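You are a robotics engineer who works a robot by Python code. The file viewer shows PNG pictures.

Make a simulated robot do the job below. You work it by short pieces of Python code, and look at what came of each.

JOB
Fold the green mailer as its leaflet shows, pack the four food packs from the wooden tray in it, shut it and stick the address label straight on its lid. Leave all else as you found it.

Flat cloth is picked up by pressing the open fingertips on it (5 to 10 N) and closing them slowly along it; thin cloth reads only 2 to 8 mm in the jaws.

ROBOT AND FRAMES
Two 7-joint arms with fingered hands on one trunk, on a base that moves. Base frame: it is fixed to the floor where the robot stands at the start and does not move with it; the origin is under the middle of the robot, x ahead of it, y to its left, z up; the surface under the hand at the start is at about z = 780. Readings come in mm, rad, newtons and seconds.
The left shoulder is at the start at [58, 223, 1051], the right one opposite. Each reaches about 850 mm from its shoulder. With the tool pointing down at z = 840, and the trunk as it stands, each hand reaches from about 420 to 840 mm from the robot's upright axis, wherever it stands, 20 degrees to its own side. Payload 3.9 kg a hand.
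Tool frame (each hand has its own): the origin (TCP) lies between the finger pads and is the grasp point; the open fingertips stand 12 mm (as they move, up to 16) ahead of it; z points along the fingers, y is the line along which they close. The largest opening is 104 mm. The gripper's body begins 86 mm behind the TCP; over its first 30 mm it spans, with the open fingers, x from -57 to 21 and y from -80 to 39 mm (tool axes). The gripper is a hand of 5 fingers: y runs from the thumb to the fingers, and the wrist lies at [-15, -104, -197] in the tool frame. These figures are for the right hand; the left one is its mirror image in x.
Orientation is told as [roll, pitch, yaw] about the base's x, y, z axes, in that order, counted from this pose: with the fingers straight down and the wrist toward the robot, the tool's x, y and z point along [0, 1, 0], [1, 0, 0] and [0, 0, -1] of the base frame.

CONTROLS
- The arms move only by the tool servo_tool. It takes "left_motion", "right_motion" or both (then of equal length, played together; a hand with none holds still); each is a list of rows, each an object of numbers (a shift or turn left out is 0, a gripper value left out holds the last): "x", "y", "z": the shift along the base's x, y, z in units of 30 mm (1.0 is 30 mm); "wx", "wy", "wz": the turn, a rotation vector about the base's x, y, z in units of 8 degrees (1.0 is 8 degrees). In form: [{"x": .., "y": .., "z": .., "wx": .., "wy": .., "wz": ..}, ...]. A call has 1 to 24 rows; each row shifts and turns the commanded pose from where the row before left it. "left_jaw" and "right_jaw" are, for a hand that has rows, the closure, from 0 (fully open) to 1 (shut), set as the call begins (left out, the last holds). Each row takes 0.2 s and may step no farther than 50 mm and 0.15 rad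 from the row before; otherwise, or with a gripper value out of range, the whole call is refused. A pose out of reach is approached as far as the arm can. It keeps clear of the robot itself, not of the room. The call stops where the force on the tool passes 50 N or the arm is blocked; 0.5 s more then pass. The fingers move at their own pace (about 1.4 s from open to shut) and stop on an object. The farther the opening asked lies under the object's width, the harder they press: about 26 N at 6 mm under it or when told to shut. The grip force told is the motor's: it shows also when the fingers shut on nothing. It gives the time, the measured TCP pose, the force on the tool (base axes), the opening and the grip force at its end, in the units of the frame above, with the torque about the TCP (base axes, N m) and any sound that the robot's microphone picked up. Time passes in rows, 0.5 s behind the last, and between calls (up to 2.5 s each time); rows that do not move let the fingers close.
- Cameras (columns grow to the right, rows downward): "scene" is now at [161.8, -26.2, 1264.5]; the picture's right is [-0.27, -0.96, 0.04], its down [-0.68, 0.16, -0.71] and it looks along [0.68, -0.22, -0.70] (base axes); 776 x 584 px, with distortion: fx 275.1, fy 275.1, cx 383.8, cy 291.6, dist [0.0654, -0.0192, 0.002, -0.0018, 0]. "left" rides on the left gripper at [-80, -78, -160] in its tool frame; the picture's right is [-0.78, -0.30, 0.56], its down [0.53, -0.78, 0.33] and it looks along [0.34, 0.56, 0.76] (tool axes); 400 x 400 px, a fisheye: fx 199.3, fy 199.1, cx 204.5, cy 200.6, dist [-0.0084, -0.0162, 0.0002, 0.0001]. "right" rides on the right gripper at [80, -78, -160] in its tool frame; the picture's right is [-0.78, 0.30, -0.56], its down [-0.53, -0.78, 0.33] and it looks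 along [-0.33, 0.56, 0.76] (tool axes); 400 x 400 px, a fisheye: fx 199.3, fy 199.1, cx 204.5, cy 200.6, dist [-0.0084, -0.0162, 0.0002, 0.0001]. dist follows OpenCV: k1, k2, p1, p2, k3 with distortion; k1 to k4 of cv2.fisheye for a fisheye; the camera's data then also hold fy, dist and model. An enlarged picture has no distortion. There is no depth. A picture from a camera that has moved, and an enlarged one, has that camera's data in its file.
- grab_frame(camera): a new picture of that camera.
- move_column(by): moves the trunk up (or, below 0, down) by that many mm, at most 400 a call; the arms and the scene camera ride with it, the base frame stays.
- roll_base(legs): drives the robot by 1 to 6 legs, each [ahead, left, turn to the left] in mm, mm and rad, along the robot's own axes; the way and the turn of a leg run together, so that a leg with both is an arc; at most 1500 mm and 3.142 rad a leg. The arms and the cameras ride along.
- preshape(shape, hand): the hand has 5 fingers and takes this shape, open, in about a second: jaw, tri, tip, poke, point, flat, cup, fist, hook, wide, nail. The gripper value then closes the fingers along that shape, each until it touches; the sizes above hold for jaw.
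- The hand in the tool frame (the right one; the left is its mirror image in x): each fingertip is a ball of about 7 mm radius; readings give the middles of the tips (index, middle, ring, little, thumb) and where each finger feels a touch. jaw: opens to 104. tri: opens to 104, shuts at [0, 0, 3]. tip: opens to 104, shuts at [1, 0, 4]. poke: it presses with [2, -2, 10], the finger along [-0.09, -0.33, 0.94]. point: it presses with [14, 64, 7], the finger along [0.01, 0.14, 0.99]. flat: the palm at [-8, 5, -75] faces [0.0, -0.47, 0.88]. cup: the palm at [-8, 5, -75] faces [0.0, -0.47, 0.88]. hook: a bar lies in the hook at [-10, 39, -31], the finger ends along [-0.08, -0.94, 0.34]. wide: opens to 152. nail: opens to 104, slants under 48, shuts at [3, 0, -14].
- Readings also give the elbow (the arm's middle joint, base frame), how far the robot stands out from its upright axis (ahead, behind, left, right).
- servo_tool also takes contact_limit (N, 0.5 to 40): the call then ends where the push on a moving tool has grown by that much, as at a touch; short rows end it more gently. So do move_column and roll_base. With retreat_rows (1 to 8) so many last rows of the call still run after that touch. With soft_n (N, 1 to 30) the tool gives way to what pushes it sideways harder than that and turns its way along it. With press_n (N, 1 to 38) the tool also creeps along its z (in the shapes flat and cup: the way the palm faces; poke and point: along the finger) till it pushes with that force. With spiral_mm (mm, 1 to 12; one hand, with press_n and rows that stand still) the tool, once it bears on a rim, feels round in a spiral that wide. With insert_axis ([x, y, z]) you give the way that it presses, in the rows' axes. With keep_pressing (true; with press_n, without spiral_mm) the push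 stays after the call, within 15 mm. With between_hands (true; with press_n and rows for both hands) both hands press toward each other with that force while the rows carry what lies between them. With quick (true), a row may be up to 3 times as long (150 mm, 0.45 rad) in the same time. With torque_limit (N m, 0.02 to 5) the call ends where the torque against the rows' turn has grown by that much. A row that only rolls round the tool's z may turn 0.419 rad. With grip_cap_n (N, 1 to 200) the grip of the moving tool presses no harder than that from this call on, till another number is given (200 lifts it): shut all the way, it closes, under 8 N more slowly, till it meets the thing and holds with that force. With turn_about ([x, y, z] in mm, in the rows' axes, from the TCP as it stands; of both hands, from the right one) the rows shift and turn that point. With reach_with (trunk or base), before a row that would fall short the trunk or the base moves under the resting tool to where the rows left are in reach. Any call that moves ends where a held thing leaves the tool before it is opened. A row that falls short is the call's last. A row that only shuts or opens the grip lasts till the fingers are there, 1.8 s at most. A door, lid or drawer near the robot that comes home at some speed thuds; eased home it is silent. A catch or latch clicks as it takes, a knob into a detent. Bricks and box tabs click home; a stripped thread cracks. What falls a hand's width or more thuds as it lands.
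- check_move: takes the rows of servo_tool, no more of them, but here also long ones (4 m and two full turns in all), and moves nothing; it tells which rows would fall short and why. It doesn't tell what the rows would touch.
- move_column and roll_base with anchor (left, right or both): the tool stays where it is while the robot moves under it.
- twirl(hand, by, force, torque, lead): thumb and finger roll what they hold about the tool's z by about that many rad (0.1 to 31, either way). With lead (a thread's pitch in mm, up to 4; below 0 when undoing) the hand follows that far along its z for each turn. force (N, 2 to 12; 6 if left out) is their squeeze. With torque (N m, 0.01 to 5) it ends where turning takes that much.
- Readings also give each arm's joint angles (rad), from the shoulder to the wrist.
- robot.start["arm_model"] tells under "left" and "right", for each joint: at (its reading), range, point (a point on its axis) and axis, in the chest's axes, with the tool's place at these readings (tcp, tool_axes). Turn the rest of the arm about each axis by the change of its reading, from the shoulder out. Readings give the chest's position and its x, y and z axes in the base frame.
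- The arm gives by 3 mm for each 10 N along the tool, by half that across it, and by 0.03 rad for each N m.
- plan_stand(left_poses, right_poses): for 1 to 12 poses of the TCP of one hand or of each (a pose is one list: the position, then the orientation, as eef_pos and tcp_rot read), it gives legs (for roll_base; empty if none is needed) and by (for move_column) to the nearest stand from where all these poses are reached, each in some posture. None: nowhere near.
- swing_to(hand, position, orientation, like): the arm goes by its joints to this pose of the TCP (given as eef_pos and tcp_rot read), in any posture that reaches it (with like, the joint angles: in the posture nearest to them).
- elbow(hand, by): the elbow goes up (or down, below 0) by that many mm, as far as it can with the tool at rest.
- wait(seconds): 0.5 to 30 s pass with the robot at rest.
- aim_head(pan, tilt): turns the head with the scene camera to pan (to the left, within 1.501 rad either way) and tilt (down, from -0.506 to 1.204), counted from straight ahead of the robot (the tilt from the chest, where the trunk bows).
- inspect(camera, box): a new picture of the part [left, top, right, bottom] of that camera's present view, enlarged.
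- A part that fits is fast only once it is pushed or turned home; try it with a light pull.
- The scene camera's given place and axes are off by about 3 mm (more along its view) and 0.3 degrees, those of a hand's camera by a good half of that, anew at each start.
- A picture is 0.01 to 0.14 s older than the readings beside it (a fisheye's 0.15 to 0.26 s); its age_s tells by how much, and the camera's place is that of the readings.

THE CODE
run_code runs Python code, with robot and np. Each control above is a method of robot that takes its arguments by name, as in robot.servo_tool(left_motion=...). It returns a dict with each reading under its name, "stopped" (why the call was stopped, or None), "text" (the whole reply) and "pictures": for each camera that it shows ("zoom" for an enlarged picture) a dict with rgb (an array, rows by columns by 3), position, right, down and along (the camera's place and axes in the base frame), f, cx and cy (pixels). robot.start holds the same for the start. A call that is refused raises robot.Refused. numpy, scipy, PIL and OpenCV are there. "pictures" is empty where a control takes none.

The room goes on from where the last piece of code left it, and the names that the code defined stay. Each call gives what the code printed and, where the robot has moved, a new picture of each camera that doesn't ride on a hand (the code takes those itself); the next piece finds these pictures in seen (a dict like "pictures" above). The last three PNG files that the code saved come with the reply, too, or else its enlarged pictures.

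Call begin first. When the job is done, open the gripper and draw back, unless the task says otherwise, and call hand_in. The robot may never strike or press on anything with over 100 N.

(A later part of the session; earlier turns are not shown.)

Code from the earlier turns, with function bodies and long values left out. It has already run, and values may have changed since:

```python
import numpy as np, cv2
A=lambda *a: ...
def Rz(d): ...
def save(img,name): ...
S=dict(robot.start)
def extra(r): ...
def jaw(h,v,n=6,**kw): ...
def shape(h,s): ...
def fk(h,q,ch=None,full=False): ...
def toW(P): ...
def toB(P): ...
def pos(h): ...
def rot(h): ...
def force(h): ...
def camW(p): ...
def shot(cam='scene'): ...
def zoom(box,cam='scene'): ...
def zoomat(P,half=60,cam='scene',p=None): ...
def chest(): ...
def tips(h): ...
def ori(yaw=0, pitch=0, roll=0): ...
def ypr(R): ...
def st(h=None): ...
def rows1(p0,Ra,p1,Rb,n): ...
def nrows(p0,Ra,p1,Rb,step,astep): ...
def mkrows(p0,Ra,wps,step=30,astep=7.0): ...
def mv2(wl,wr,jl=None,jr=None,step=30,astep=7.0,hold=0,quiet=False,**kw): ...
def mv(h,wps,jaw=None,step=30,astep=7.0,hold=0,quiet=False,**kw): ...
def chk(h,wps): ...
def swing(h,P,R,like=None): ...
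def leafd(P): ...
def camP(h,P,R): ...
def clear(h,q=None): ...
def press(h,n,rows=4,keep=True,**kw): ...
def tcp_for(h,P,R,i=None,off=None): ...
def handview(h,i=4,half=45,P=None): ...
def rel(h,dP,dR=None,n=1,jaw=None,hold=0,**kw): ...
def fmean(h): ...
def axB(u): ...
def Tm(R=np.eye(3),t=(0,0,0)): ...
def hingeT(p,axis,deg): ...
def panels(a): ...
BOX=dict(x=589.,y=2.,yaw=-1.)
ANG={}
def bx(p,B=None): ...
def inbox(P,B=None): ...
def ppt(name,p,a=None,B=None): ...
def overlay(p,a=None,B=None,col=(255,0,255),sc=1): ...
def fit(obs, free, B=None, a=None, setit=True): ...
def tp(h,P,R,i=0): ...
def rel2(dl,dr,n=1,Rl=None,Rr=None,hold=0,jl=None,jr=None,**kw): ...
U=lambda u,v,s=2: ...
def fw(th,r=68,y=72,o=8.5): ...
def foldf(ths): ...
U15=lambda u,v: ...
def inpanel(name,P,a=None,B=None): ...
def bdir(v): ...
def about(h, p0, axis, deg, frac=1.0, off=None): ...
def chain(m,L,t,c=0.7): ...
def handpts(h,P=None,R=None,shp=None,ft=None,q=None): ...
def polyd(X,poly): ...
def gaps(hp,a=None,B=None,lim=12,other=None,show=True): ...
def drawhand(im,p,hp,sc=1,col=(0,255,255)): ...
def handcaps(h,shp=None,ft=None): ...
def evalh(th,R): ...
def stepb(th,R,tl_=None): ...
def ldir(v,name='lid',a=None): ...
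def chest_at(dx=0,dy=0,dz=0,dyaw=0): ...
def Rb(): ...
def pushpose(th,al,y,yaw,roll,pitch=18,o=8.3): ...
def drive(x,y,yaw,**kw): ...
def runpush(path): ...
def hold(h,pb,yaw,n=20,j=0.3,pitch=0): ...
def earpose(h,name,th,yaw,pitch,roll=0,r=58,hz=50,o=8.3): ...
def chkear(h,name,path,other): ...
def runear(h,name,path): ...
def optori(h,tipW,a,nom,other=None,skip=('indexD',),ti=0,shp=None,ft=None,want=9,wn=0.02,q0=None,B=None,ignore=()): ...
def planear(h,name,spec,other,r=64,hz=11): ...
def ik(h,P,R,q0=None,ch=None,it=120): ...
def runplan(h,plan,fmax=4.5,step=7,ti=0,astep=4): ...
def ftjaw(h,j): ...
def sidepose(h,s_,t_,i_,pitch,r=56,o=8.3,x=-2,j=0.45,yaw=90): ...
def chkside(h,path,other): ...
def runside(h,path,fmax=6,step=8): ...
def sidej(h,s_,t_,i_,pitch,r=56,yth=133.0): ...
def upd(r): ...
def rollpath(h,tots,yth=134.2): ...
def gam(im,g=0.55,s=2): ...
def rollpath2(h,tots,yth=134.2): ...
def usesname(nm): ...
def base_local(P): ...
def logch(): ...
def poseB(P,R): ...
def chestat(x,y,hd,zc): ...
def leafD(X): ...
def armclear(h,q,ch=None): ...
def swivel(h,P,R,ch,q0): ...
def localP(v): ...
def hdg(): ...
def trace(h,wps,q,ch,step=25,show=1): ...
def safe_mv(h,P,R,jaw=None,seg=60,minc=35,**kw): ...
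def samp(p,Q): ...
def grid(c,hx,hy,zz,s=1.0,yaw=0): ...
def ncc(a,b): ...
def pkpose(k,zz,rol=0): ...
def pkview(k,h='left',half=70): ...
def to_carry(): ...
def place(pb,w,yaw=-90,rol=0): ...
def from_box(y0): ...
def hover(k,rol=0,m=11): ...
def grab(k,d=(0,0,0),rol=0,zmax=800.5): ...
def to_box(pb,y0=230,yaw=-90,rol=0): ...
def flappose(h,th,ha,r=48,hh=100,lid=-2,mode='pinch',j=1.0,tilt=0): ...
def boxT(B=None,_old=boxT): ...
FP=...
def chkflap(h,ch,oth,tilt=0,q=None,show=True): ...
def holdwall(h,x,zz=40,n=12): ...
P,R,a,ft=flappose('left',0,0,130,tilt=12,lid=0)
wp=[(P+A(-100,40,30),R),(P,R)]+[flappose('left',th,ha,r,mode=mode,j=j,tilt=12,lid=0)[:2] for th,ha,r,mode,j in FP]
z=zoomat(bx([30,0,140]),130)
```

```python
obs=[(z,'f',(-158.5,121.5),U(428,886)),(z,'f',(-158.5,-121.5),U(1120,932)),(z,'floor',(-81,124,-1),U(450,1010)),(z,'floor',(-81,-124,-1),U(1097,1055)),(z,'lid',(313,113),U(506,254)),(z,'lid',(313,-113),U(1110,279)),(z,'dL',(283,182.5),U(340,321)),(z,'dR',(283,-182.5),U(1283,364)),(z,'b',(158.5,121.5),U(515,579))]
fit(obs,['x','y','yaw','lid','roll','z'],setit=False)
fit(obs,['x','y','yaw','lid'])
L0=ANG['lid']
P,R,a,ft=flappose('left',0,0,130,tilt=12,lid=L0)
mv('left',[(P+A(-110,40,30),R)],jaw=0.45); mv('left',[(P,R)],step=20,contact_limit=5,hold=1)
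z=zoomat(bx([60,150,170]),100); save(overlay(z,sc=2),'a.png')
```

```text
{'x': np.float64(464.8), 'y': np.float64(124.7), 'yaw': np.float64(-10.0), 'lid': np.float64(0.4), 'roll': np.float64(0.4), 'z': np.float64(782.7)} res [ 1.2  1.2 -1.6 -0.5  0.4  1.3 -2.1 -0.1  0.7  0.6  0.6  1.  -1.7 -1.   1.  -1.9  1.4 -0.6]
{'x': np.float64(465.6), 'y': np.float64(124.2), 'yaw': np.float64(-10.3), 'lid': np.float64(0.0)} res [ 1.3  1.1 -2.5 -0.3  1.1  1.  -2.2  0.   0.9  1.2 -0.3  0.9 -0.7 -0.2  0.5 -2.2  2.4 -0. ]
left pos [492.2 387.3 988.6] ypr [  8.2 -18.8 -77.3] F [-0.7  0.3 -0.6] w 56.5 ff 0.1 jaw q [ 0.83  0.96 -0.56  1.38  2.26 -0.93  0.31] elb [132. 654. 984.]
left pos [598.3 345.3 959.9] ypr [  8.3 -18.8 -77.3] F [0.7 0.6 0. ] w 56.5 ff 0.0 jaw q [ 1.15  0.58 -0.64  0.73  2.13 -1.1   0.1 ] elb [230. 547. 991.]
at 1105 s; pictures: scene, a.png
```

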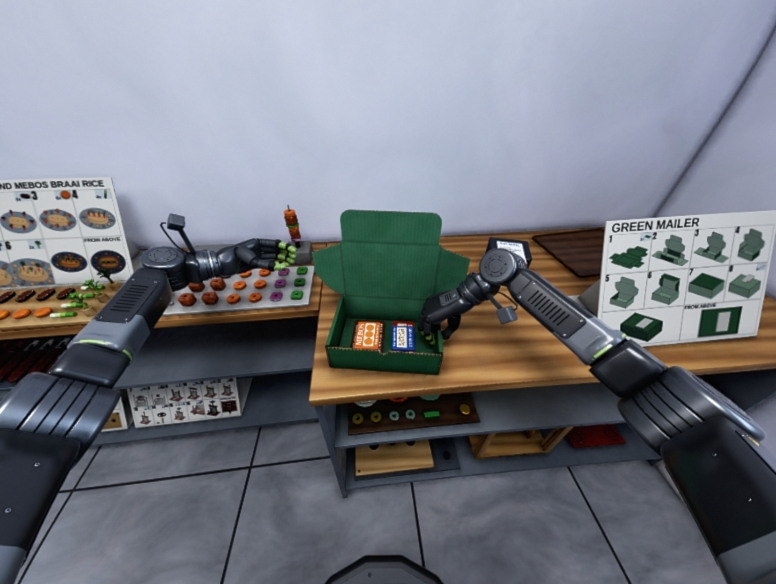

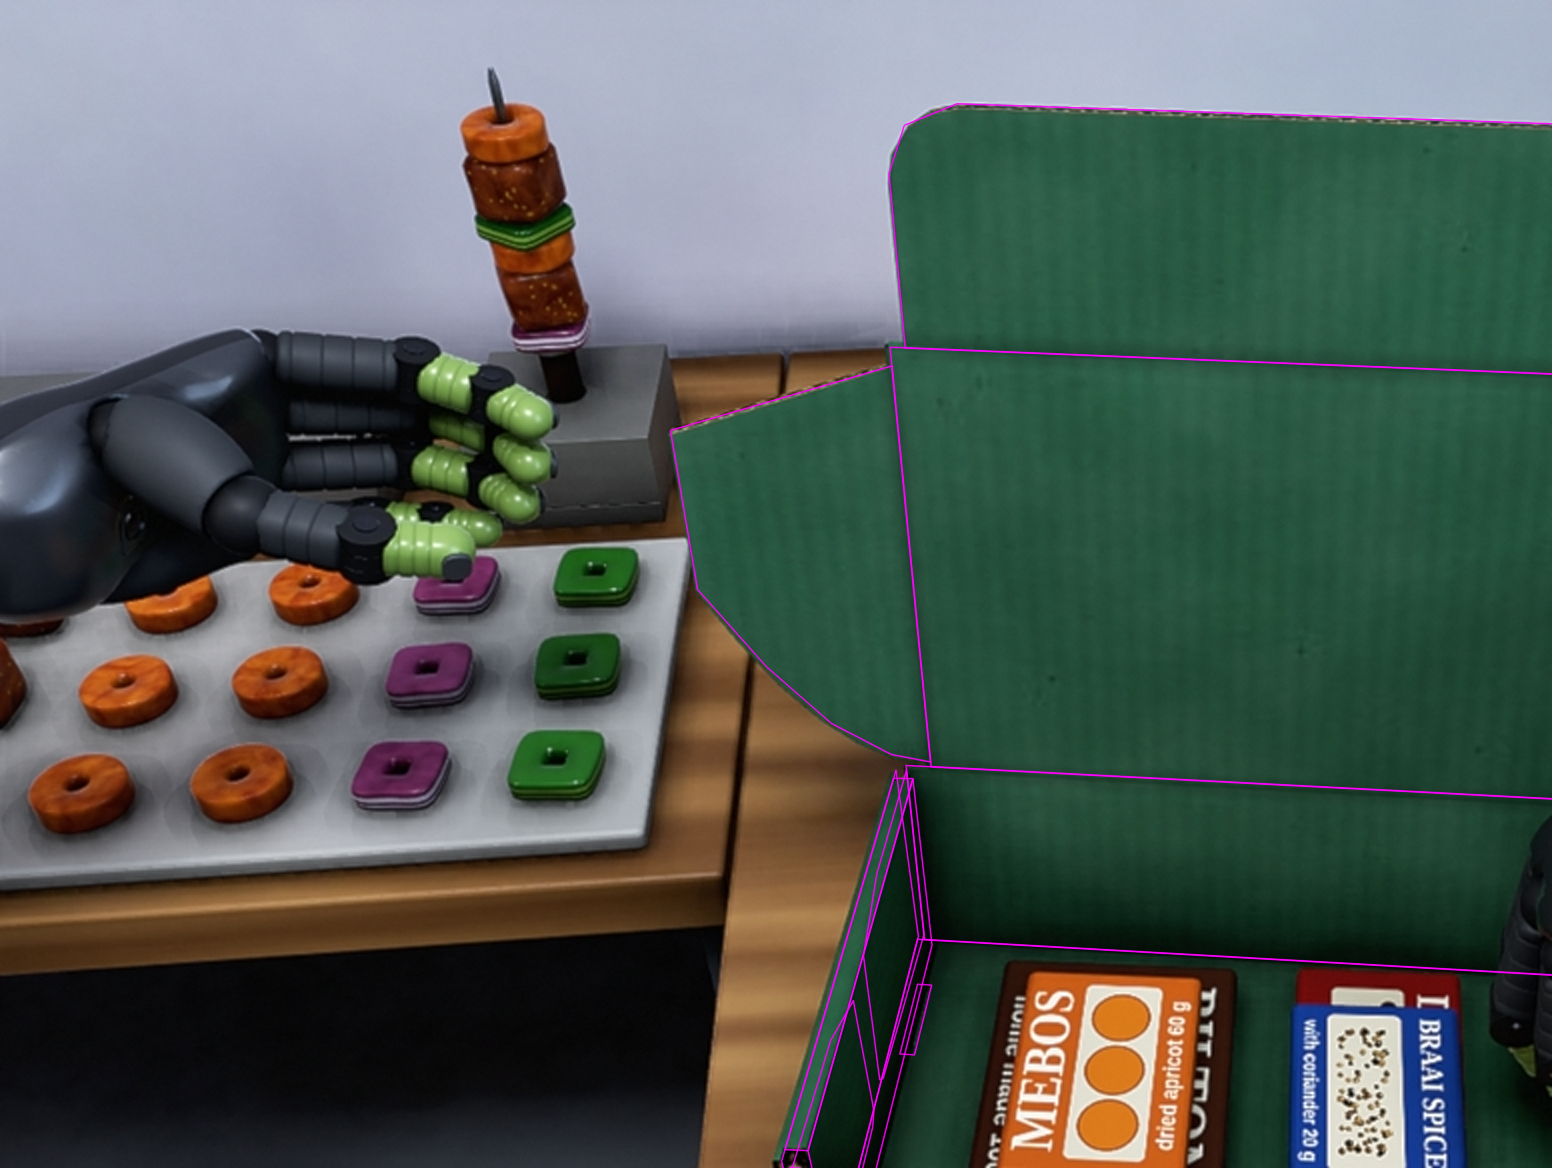

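```python
def runflap(h,path,tilt=12,lid=None,fmax=9):
    for th,ha,r_,mode,j in path:
        P,R,a,ft=flappose(h,th,ha,r_,mode=mode,j=j,tilt=tilt,lid=L0 if lid is None else lid)
        r=mv(h,[(P,R)],jaw=j,step=10,astep=4,hold=2,quiet=True); F=Rb().T@fmean(h)
        print((th,ha,mode),'err',round(np.linalg.norm(pos(h)-P),1),'F',F.round(1),'w',S[h+'_width'],[i for i,t in enumerate(S[h+'_touch'] or []) if t],np.round(S[h+'_joint angles'],2))
        if (r['stopped'] and 'held thing' not in r['stopped']) or np.linalg.norm(F)>fmax or np.linalg.norm(pos(h)-P)>8: print('halted'); return False,a
    return True,a
ok,a=runflap('left',[(0,0,48,'pinch',0.45)])
jaw('left',1,n=6,grip_cap_n=200); print(S['left_touch'],S['left_width'])
ok,a=runflap('left',FP[3:7])
z=zoomat(bx([60,100,170]),120); save(overlay(z,a,sc=2),'a.png')
```

```text
(0, 0, 'pinch') err 1.2 F [-0.  -0.5 -0. ] w 56.5 [] [ 1.09  0.55 -0.71  0.96  2.09 -0.91  0.25]
[[-2.9, 0.0, 4.3], [12.9, -0.3, 2.9], [27.0, -1.2, 0.1], None, [-1.1, -2.6, 1.8]] 0.2
(10, 18, 'pinch') err 0.6 F [ 1.6 -3.6  3.9] w 0.2 [0, 1, 2, 4] [ 1.06  0.78 -0.98  1.42  1.74 -0.34  0.88]
(20, 34, 'pinch') err 1.2 F [ 1.4 -0.5  3.6] w 0.2 [0, 1, 2, 4] [ 0.86  0.72 -0.76  1.68  0.51 -0.52  1.96]
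(30, 46, 'pinch') err 2.1 F [0.9 0.2 4.3] w 0.2 [0, 1, 2, 4] [ 0.72  0.58 -0.61  1.81  0.13 -0.8   2.14]
(45, 59, 'pinch') err 1.4 F [0.7 1.2 6.2] w 0.2 [0, 1, 2, 4] [ 0.68  0.43 -0.61  1.89 -0.19 -1.1   2.27]
at 1116 s; pictures: scene, a.png
```

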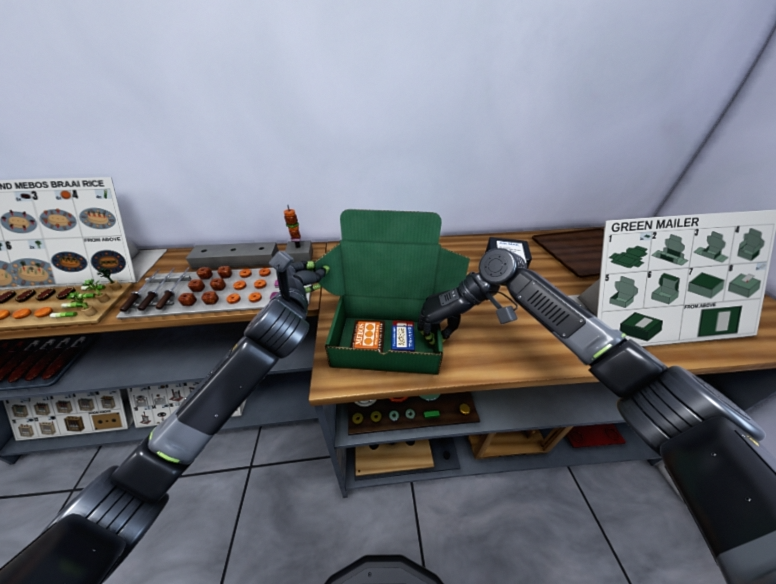

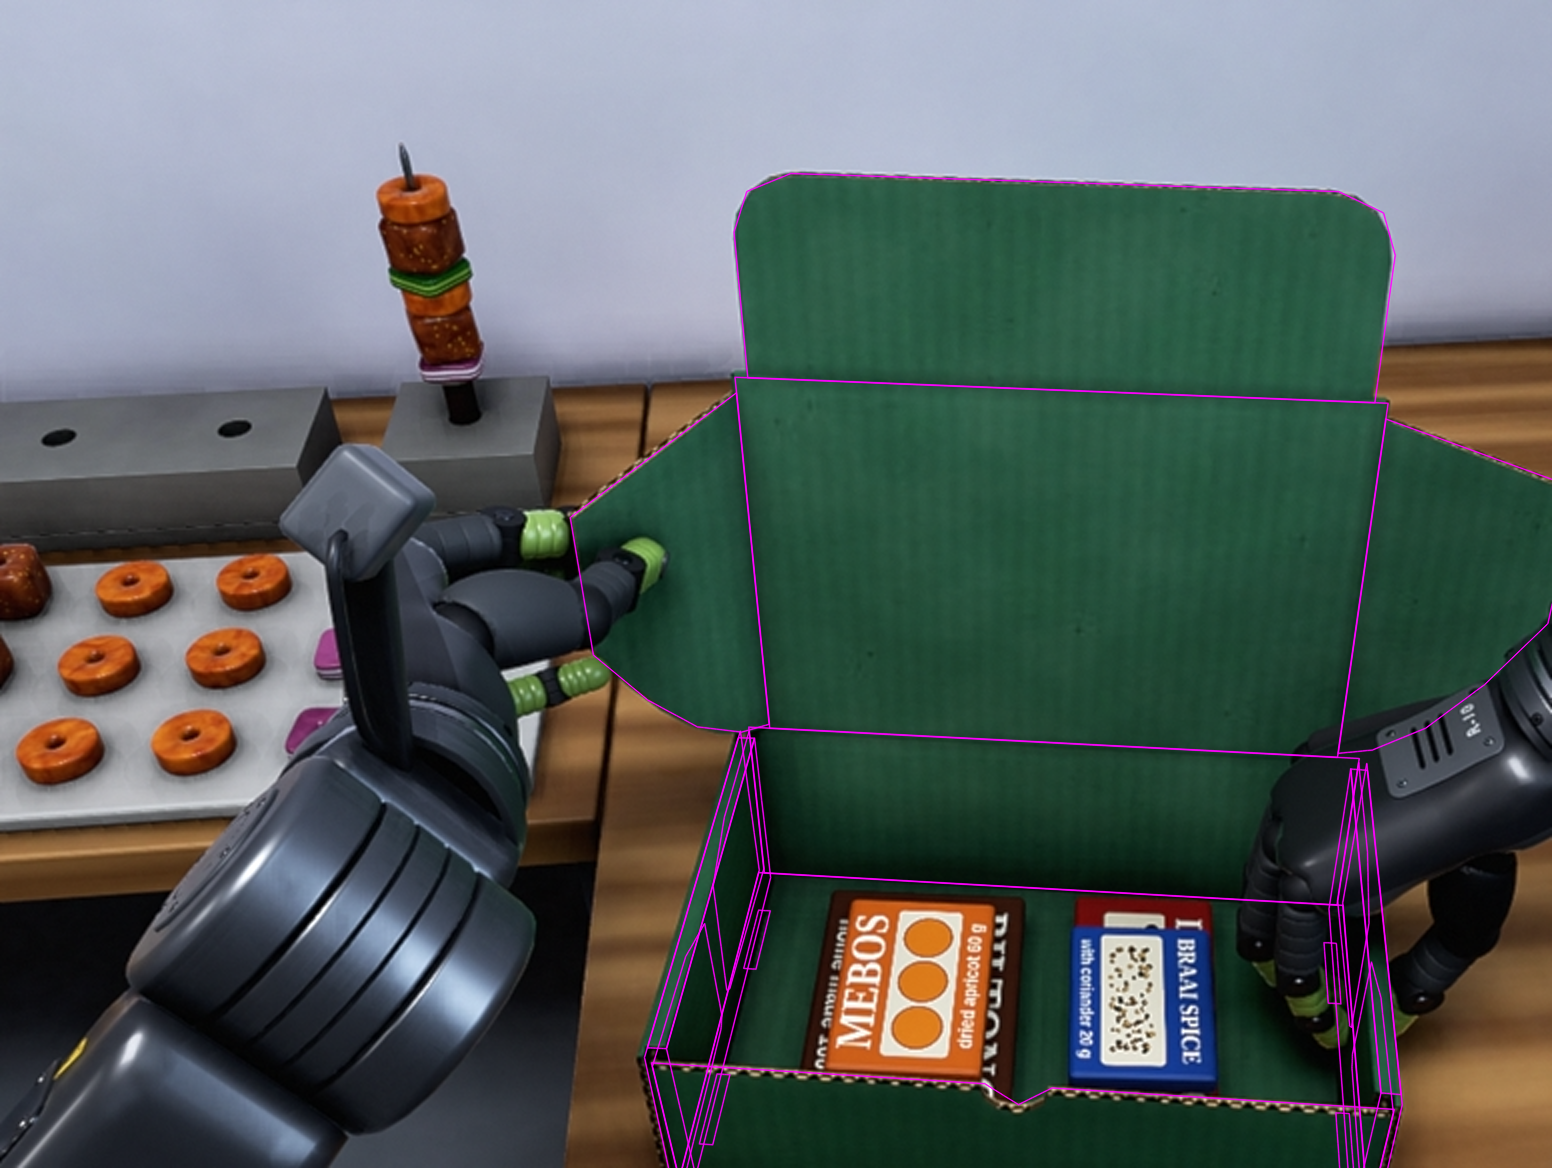

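```python
ok,a=runflap('left',[(60,70,48,'pinch',1),(75,80,48,'pinch',1),(85,86,48,'pinch',1)],fmax=11)
if ok:
    jaw('left',0.55,n=5)
    ok,a=runflap('left',[(85,84,50,'push',0.55),(100,84,50,'push',0.55),(112,84,50,'push',0.55),(121,84,50,'push',0.55)])
z=zoomat(bx([60,60,170]),100); save(overlay(z,a,sc=2),'a.png')
```

```text
(60, 70, 'pinch') err 1.3 F [-1.2  2.3  6.4] w 0.2 [0, 1, 2, 4] [ 0.68  0.28 -0.65  1.88 -0.44 -1.31  2.32]
(75, 80, 'pinch') err 0.9 F [-1.8  2.2  7.8] w 0.2 [0, 1, 2, 4] [ 0.7   0.17 -0.71  1.81 -0.65 -1.48  2.38]
(85, 86, 'pinch') err 3.1 F [-2.   1.9  7.5] w 0.2 [0, 1, 2, 4] [ 0.73  0.08 -0.74  1.74 -0.75 -1.57  2.41]
(85, 84, 'push') err 4.3 F [ 0.2  1.3 -0.2] w 47.4 [0, 1] [ 0.71  0.05 -0.76  1.74 -0.77 -1.56  2.42]
(100, 84, 'push') err 1.8 F [ 0.5  1.6 -0.2] w 46.7 [0, 1] [ 0.72  0.03 -0.77  1.74 -0.78 -1.58  2.4 ]
(112, 84, 'push') err 0.9 F [ 0.2  2.3 -0.6] w 47.2 [0, 1] [ 0.73 -0.   -0.78  1.71 -0.8  -1.59  2.4 ]
(121, 84, 'push') err 1.1 F [-0.3  2.  -0.2] w 46.8 [0] [ 0.74 -0.01 -0.8   1.69 -0.8  -1.6   2.43]
at 1128 s; pictures: scene, a.png
```

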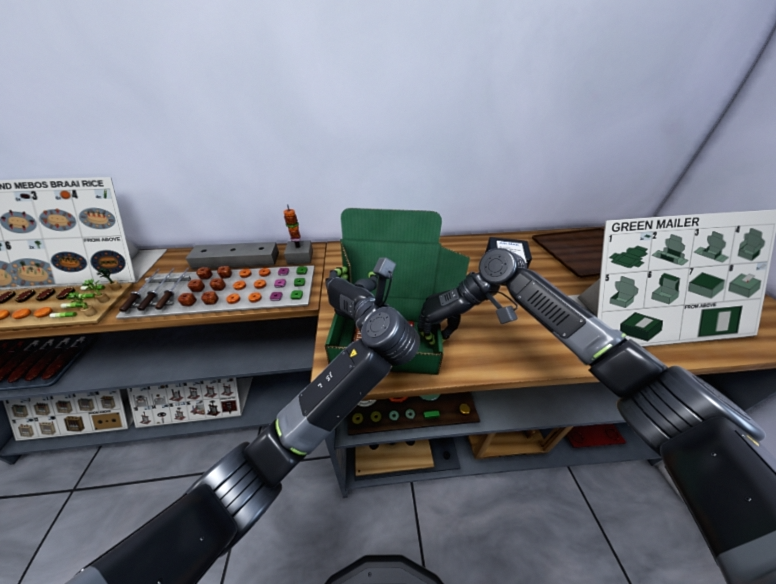

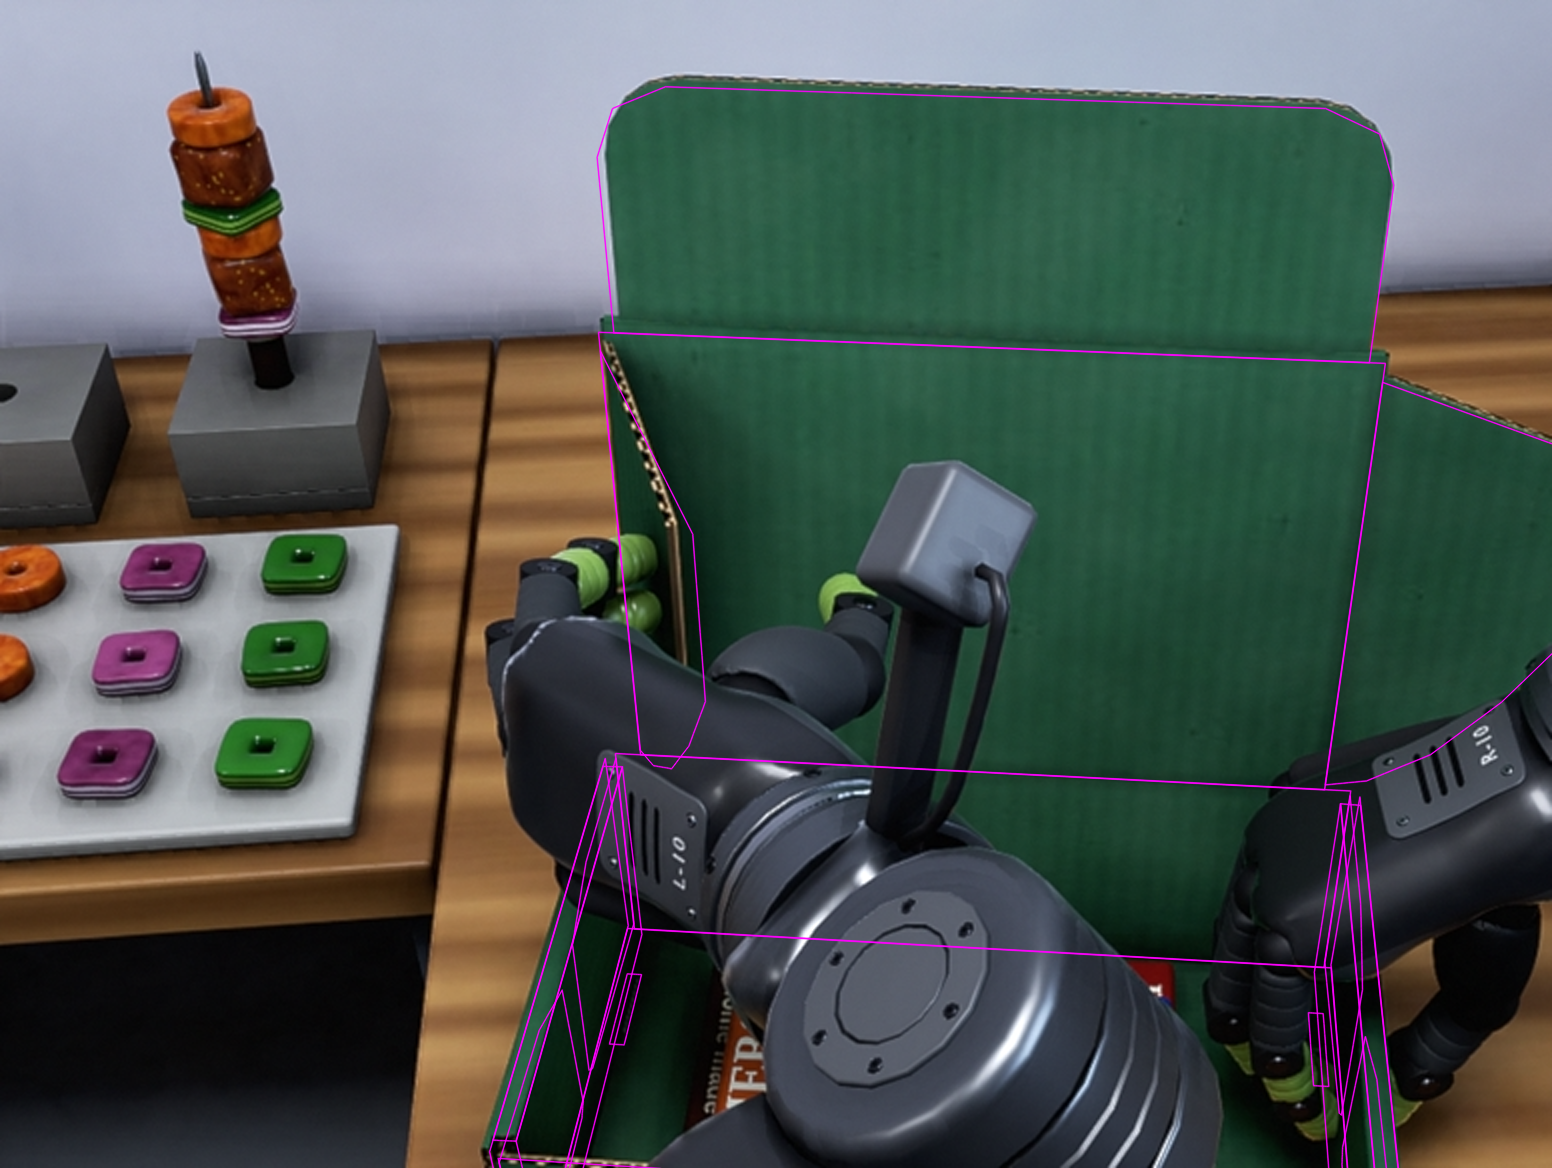

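```python
ok,a=runflap('left',[(128,84,50,'push',0.55)],lid=L0-3)
ok,a=runflap('left',[(100,80,50,'push',0.55),(68,72,52,'push',0.55)])
z=zoomat(bx([60,90,170]),70); a['dL']=85; save(overlay(z,a,sc=2),'a.png')
```

```text
(128, 84, 'push') err 1.4 F [-0.7  2.5 -0.7] w 46.5 [0] [ 0.79 -0.03 -0.79  1.65 -0.74 -1.63  2.39]
(100, 80, 'push') err 0.4 F [-0.1  1.   0.5] w 46.8 [0] [ 0.72  0.09 -0.8   1.79 -0.71 -1.56  2.4 ]
(68, 72, 'push') err 1.8 F [-0.1 -0.1 -0.4] w 46.6 [] [ 0.68  0.23 -0.72  1.9  -0.53 -1.4   2.35]
at 1132 s; pictures: scene, a.png
```

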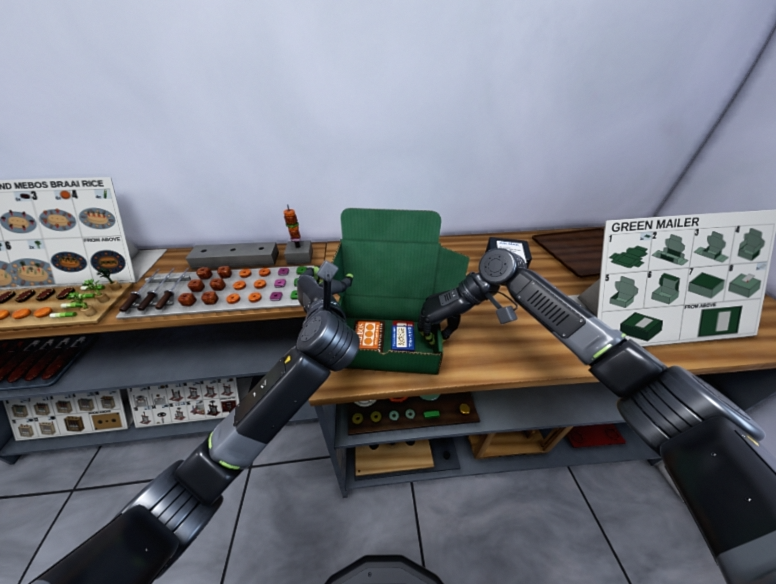

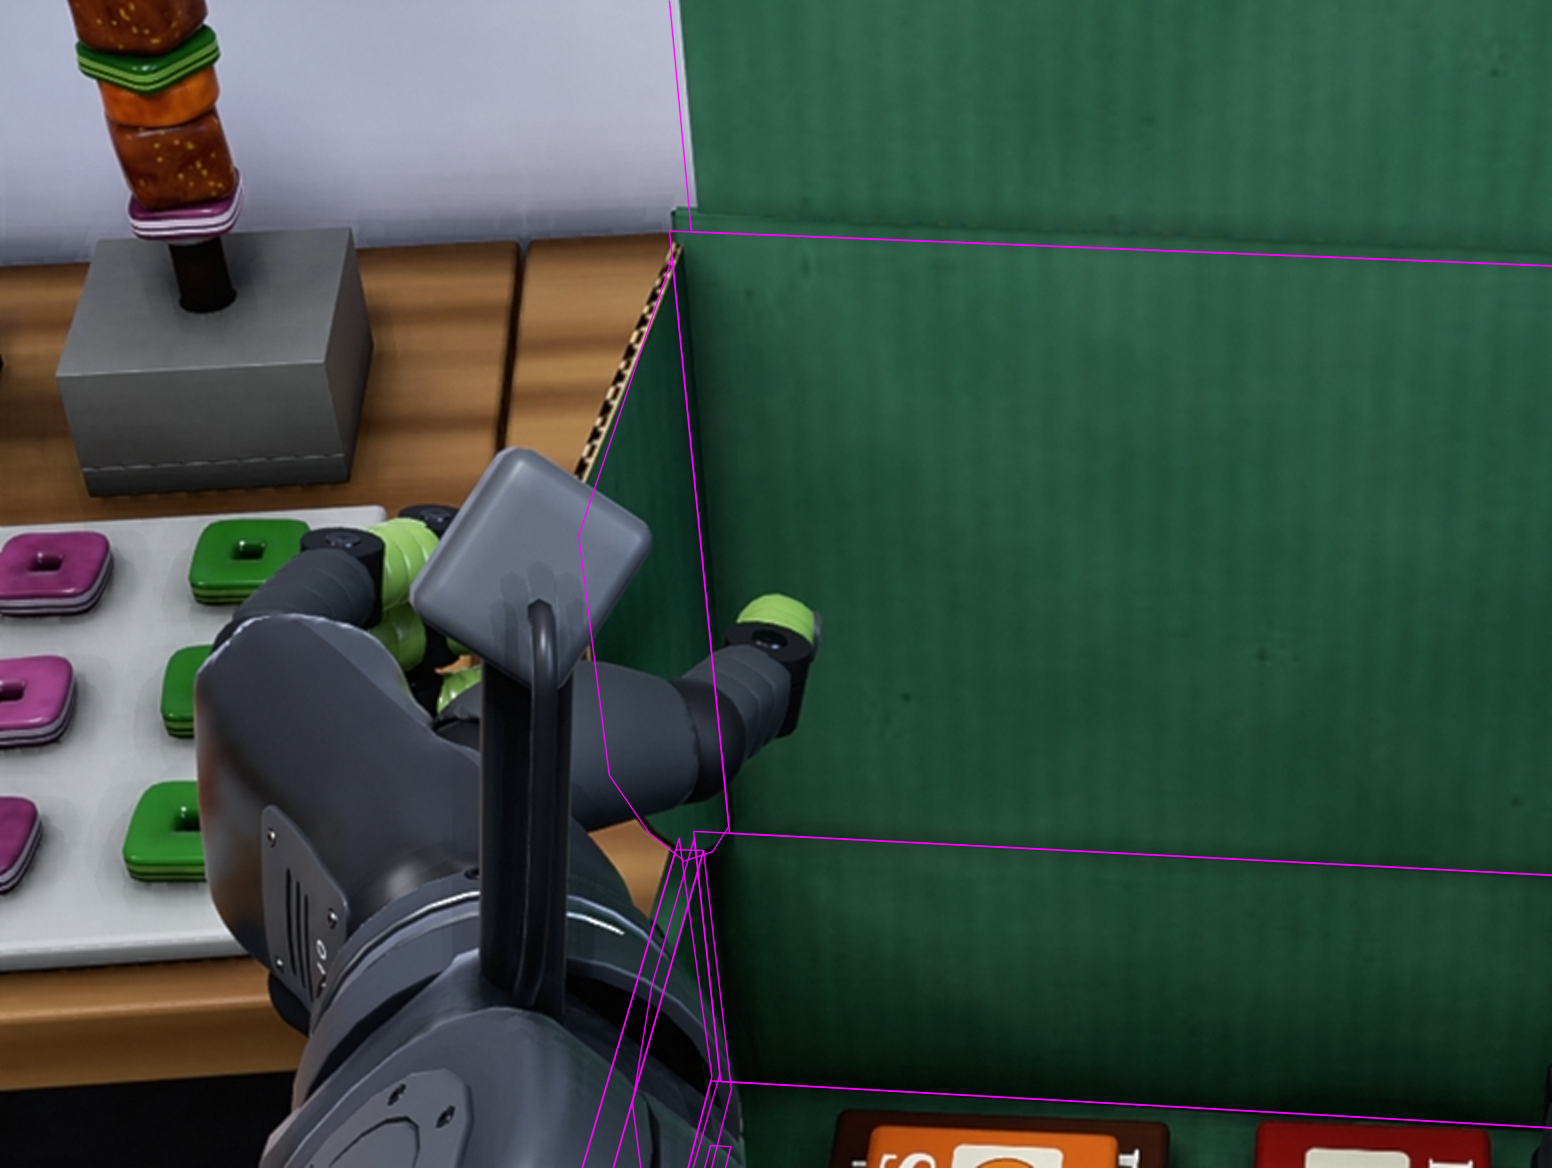

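```python
ok,a=runflap('left',[(110,82,50,'push',0.55),(125,84,50,'push',0.55),(134,84,50,'push',0.55)],lid=L0-6)
ok,a=runflap('left',[(100,80,50,'push',0.55),(68,72,52,'push',0.55)],lid=L0-3)
mv('left',[(pos('left')+Rb()@A(-70,10,10),None)],step=15,contact_limit=4,quiet=True)
mv('left',[(bx([-120,250,220]),Rb()@ori(-60,25,-20))],step=30)
z=zoomat(bx([60,60,170]),100); a['dL']=85; save(overlay(z,a,sc=2),'a.png')
```

```text
(110, 82, 'push') err 1.1 F [-0.3  1.3 -0.5] w 48.0 [0] [ 0.81  0.02 -0.77  1.7  -0.64 -1.65  2.32]
(125, 84, 'push') err 0.9 F [-0.6  1.9 -0.2] w 47.2 [0] [ 0.85 -0.02 -0.82  1.63 -0.66 -1.7   2.38]
(134, 84, 'push') err 1.4 F [-0.3  2.   0.9] w 47.0 [0] [ 0.85 -0.03 -0.82  1.61 -0.67 -1.68  2.39]
(100, 80, 'push') err 1.5 F [-0.   0.9 -0.1] w 46.7 [] [ 0.78  0.09 -0.79  1.77 -0.63 -1.6   2.37]
(68, 72, 'push') err 1.2 F [ 0.4 -0.1  0.2] w 46.6 [] [ 0.73  0.24 -0.72  1.88 -0.45 -1.45  2.32]
left pos [ 392.6  392.4 1002.3] ypr [-70.4  25.  -20.2] F [-0.3  0.4 -0.1] w 46.6 ff 0.1 jaw q [ 0.96  1.1  -0.56  1.63  2.18 -1.26 -0.57] elb [ 121.  680. 1026.]
at 1147 s; pictures: scene, a.png
```

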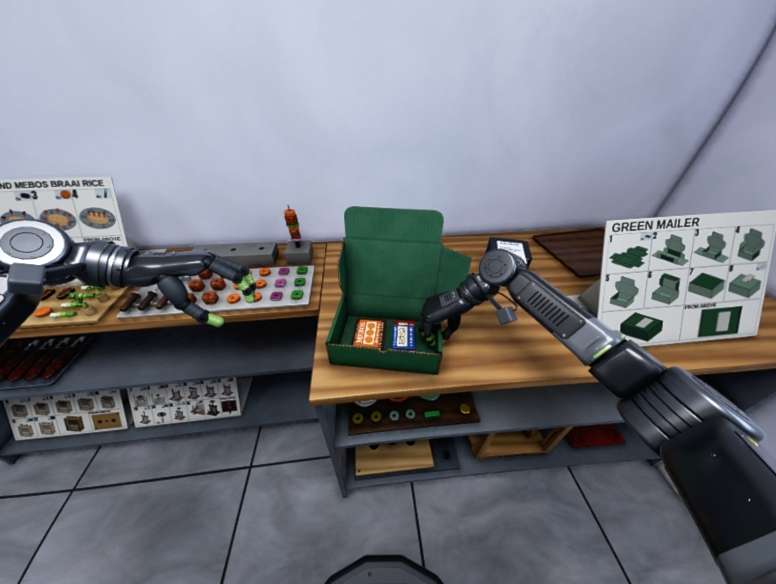

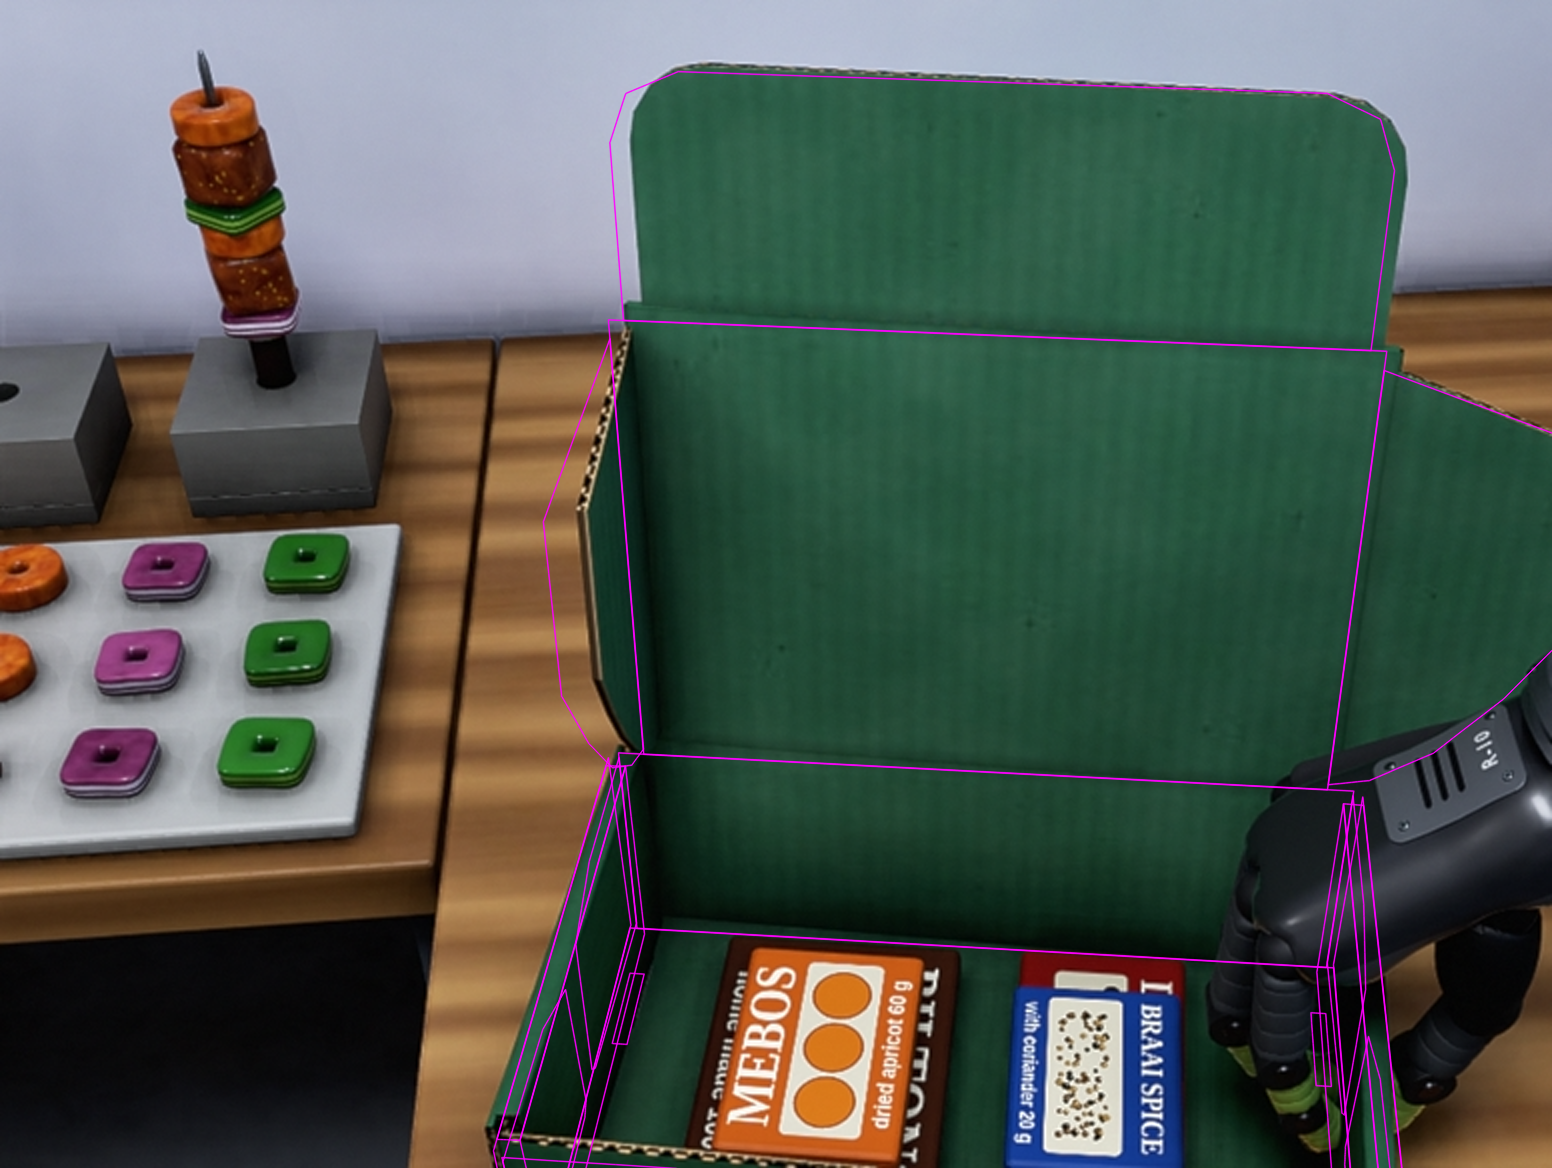

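```python
BOX.update(yaw=-11.6,x=468,y=123)
rel('right',A(0,0,3.5),n=2,hold=2); print(fmean('right').round(1))
c=bx([0,0,0]); dR=Rz(9); Pn=c+dR@(pos('right')-c)+A(-5,0,0)
mv('right',[(Pn,dR@rot('right'))],step=5,astep=1.5,hold=3); print(fmean('right').round(1))
jaw('right',0.65,n=5); mv('right',[(pos('right')+A(0,0,80),None)],step=15,contact_limit=4,quiet=True)
mv('right',[(A(330,-150,980),None)],step=30)
drive(-95,120,-3)
BOX.update(yaw=-3,x=463,y=123); ANG.update(dL=90,lid=-3)
z=zoomat(bx([30,0,140]),130); save(overlay(z,sc=2),'a.png')
```

```text
[-2.3 -1.2  7.5]
right pos [446.9   4.9 819. ] ypr [92.3  0.5 -0.2] F [1.9 1.8 5.9] w 1.5 ff 26.0 jaw q [ 1.2   0.44 -0.95  1.07  1.63 -1.48 -1.25] elb [ 179. -193.  988.]
[1.2 2.  6. ]
right pos [ 328.2 -149.3  981. ] ypr [92.8  0.3  0. ] F [ 0.4  0.3 -0.7] w 36.7 ff 0.1 jaw q [ 1.25  0.94 -0.72  1.5   1.92 -1.81 -1.1 ] elb [  81. -311. 1047.]
base None [-92.2 118.3   0. ] -3.3
at 1161 s; pictures: scene, a.png
```

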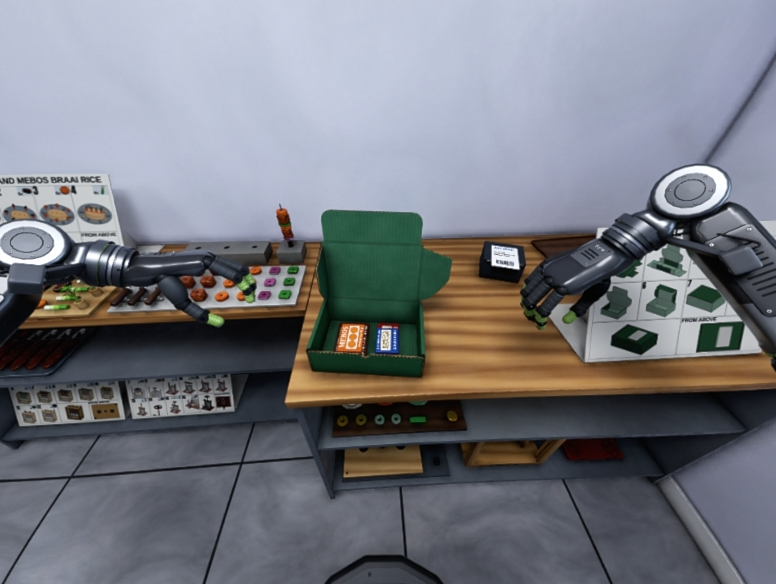

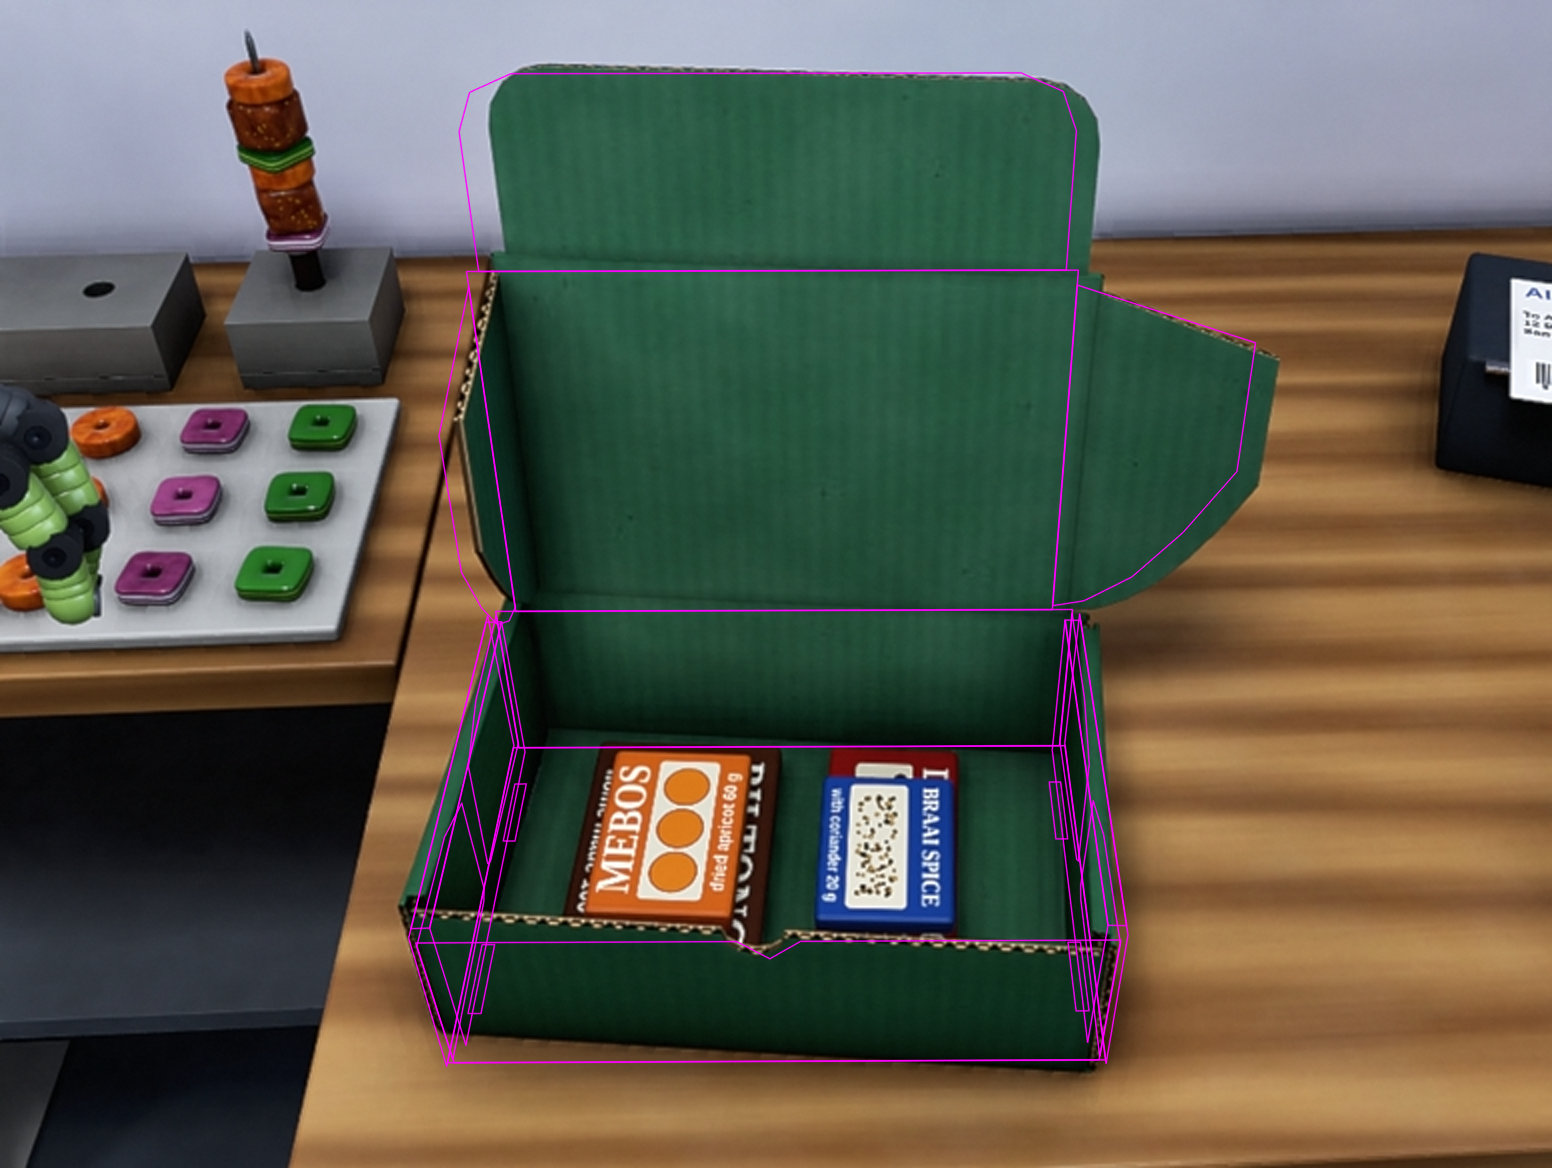

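```python
obs=[(z,'f',(-158.5,121.5),U(408,908)),(z,'f',(-158.5,-121.5),U(1112,948)),(z,'floor',(-81,124,-1),U(440,1032)),(z,'floor',(-81,-124,-1),U(1094,1069)),(z,'lid',(313,113),U(492,254)),(z,'lid',(313,-113),U(1102,275)),(z,'dR',(283,-182.5),U(1278,358)),(z,'b',(158.5,-121.5),U(1088,612)),(z,'dL',(283,182.5),U(457,420))]
fit(obs,['x','y','yaw','lid','dL'])
holdwall('left',-48)
z=zoomat(bx([30,0,140]),130); save(overlay(z,sc=2),'a.png')
```

```text
{'x': np.float64(468.5), 'y': np.float64(121.7), 'yaw': np.float64(-7.0), 'lid': np.float64(-1.9), 'dL': np.float64(90.8)} res [ 1.3  0.5 -2.6 -1.1  1.3  0.5 -0.4  0.4  0.4  0.9 -0.7  0.7  0.7 -1.   0.2  0.9  0.  -0.3]

left pos [435.3 247.1 819.1] ypr [-96.9  -0.3   0.6] F [-2.   0.6 13.7] w 2.7 ff 26.2 jaw q [ 1.1   0.64 -0.94  1.37  1.64 -1.41 -1.09] elb [205. 507. 981.]
[[-6.1, 5.0, 3.4], [10.7, 4.0, 4.5], [27.6, 4.1, 0.3], [41.9, 3.0, -11.5], [-0.3, -5.1, 3.2]]
at 1171 s; pictures: scene, a.png
```

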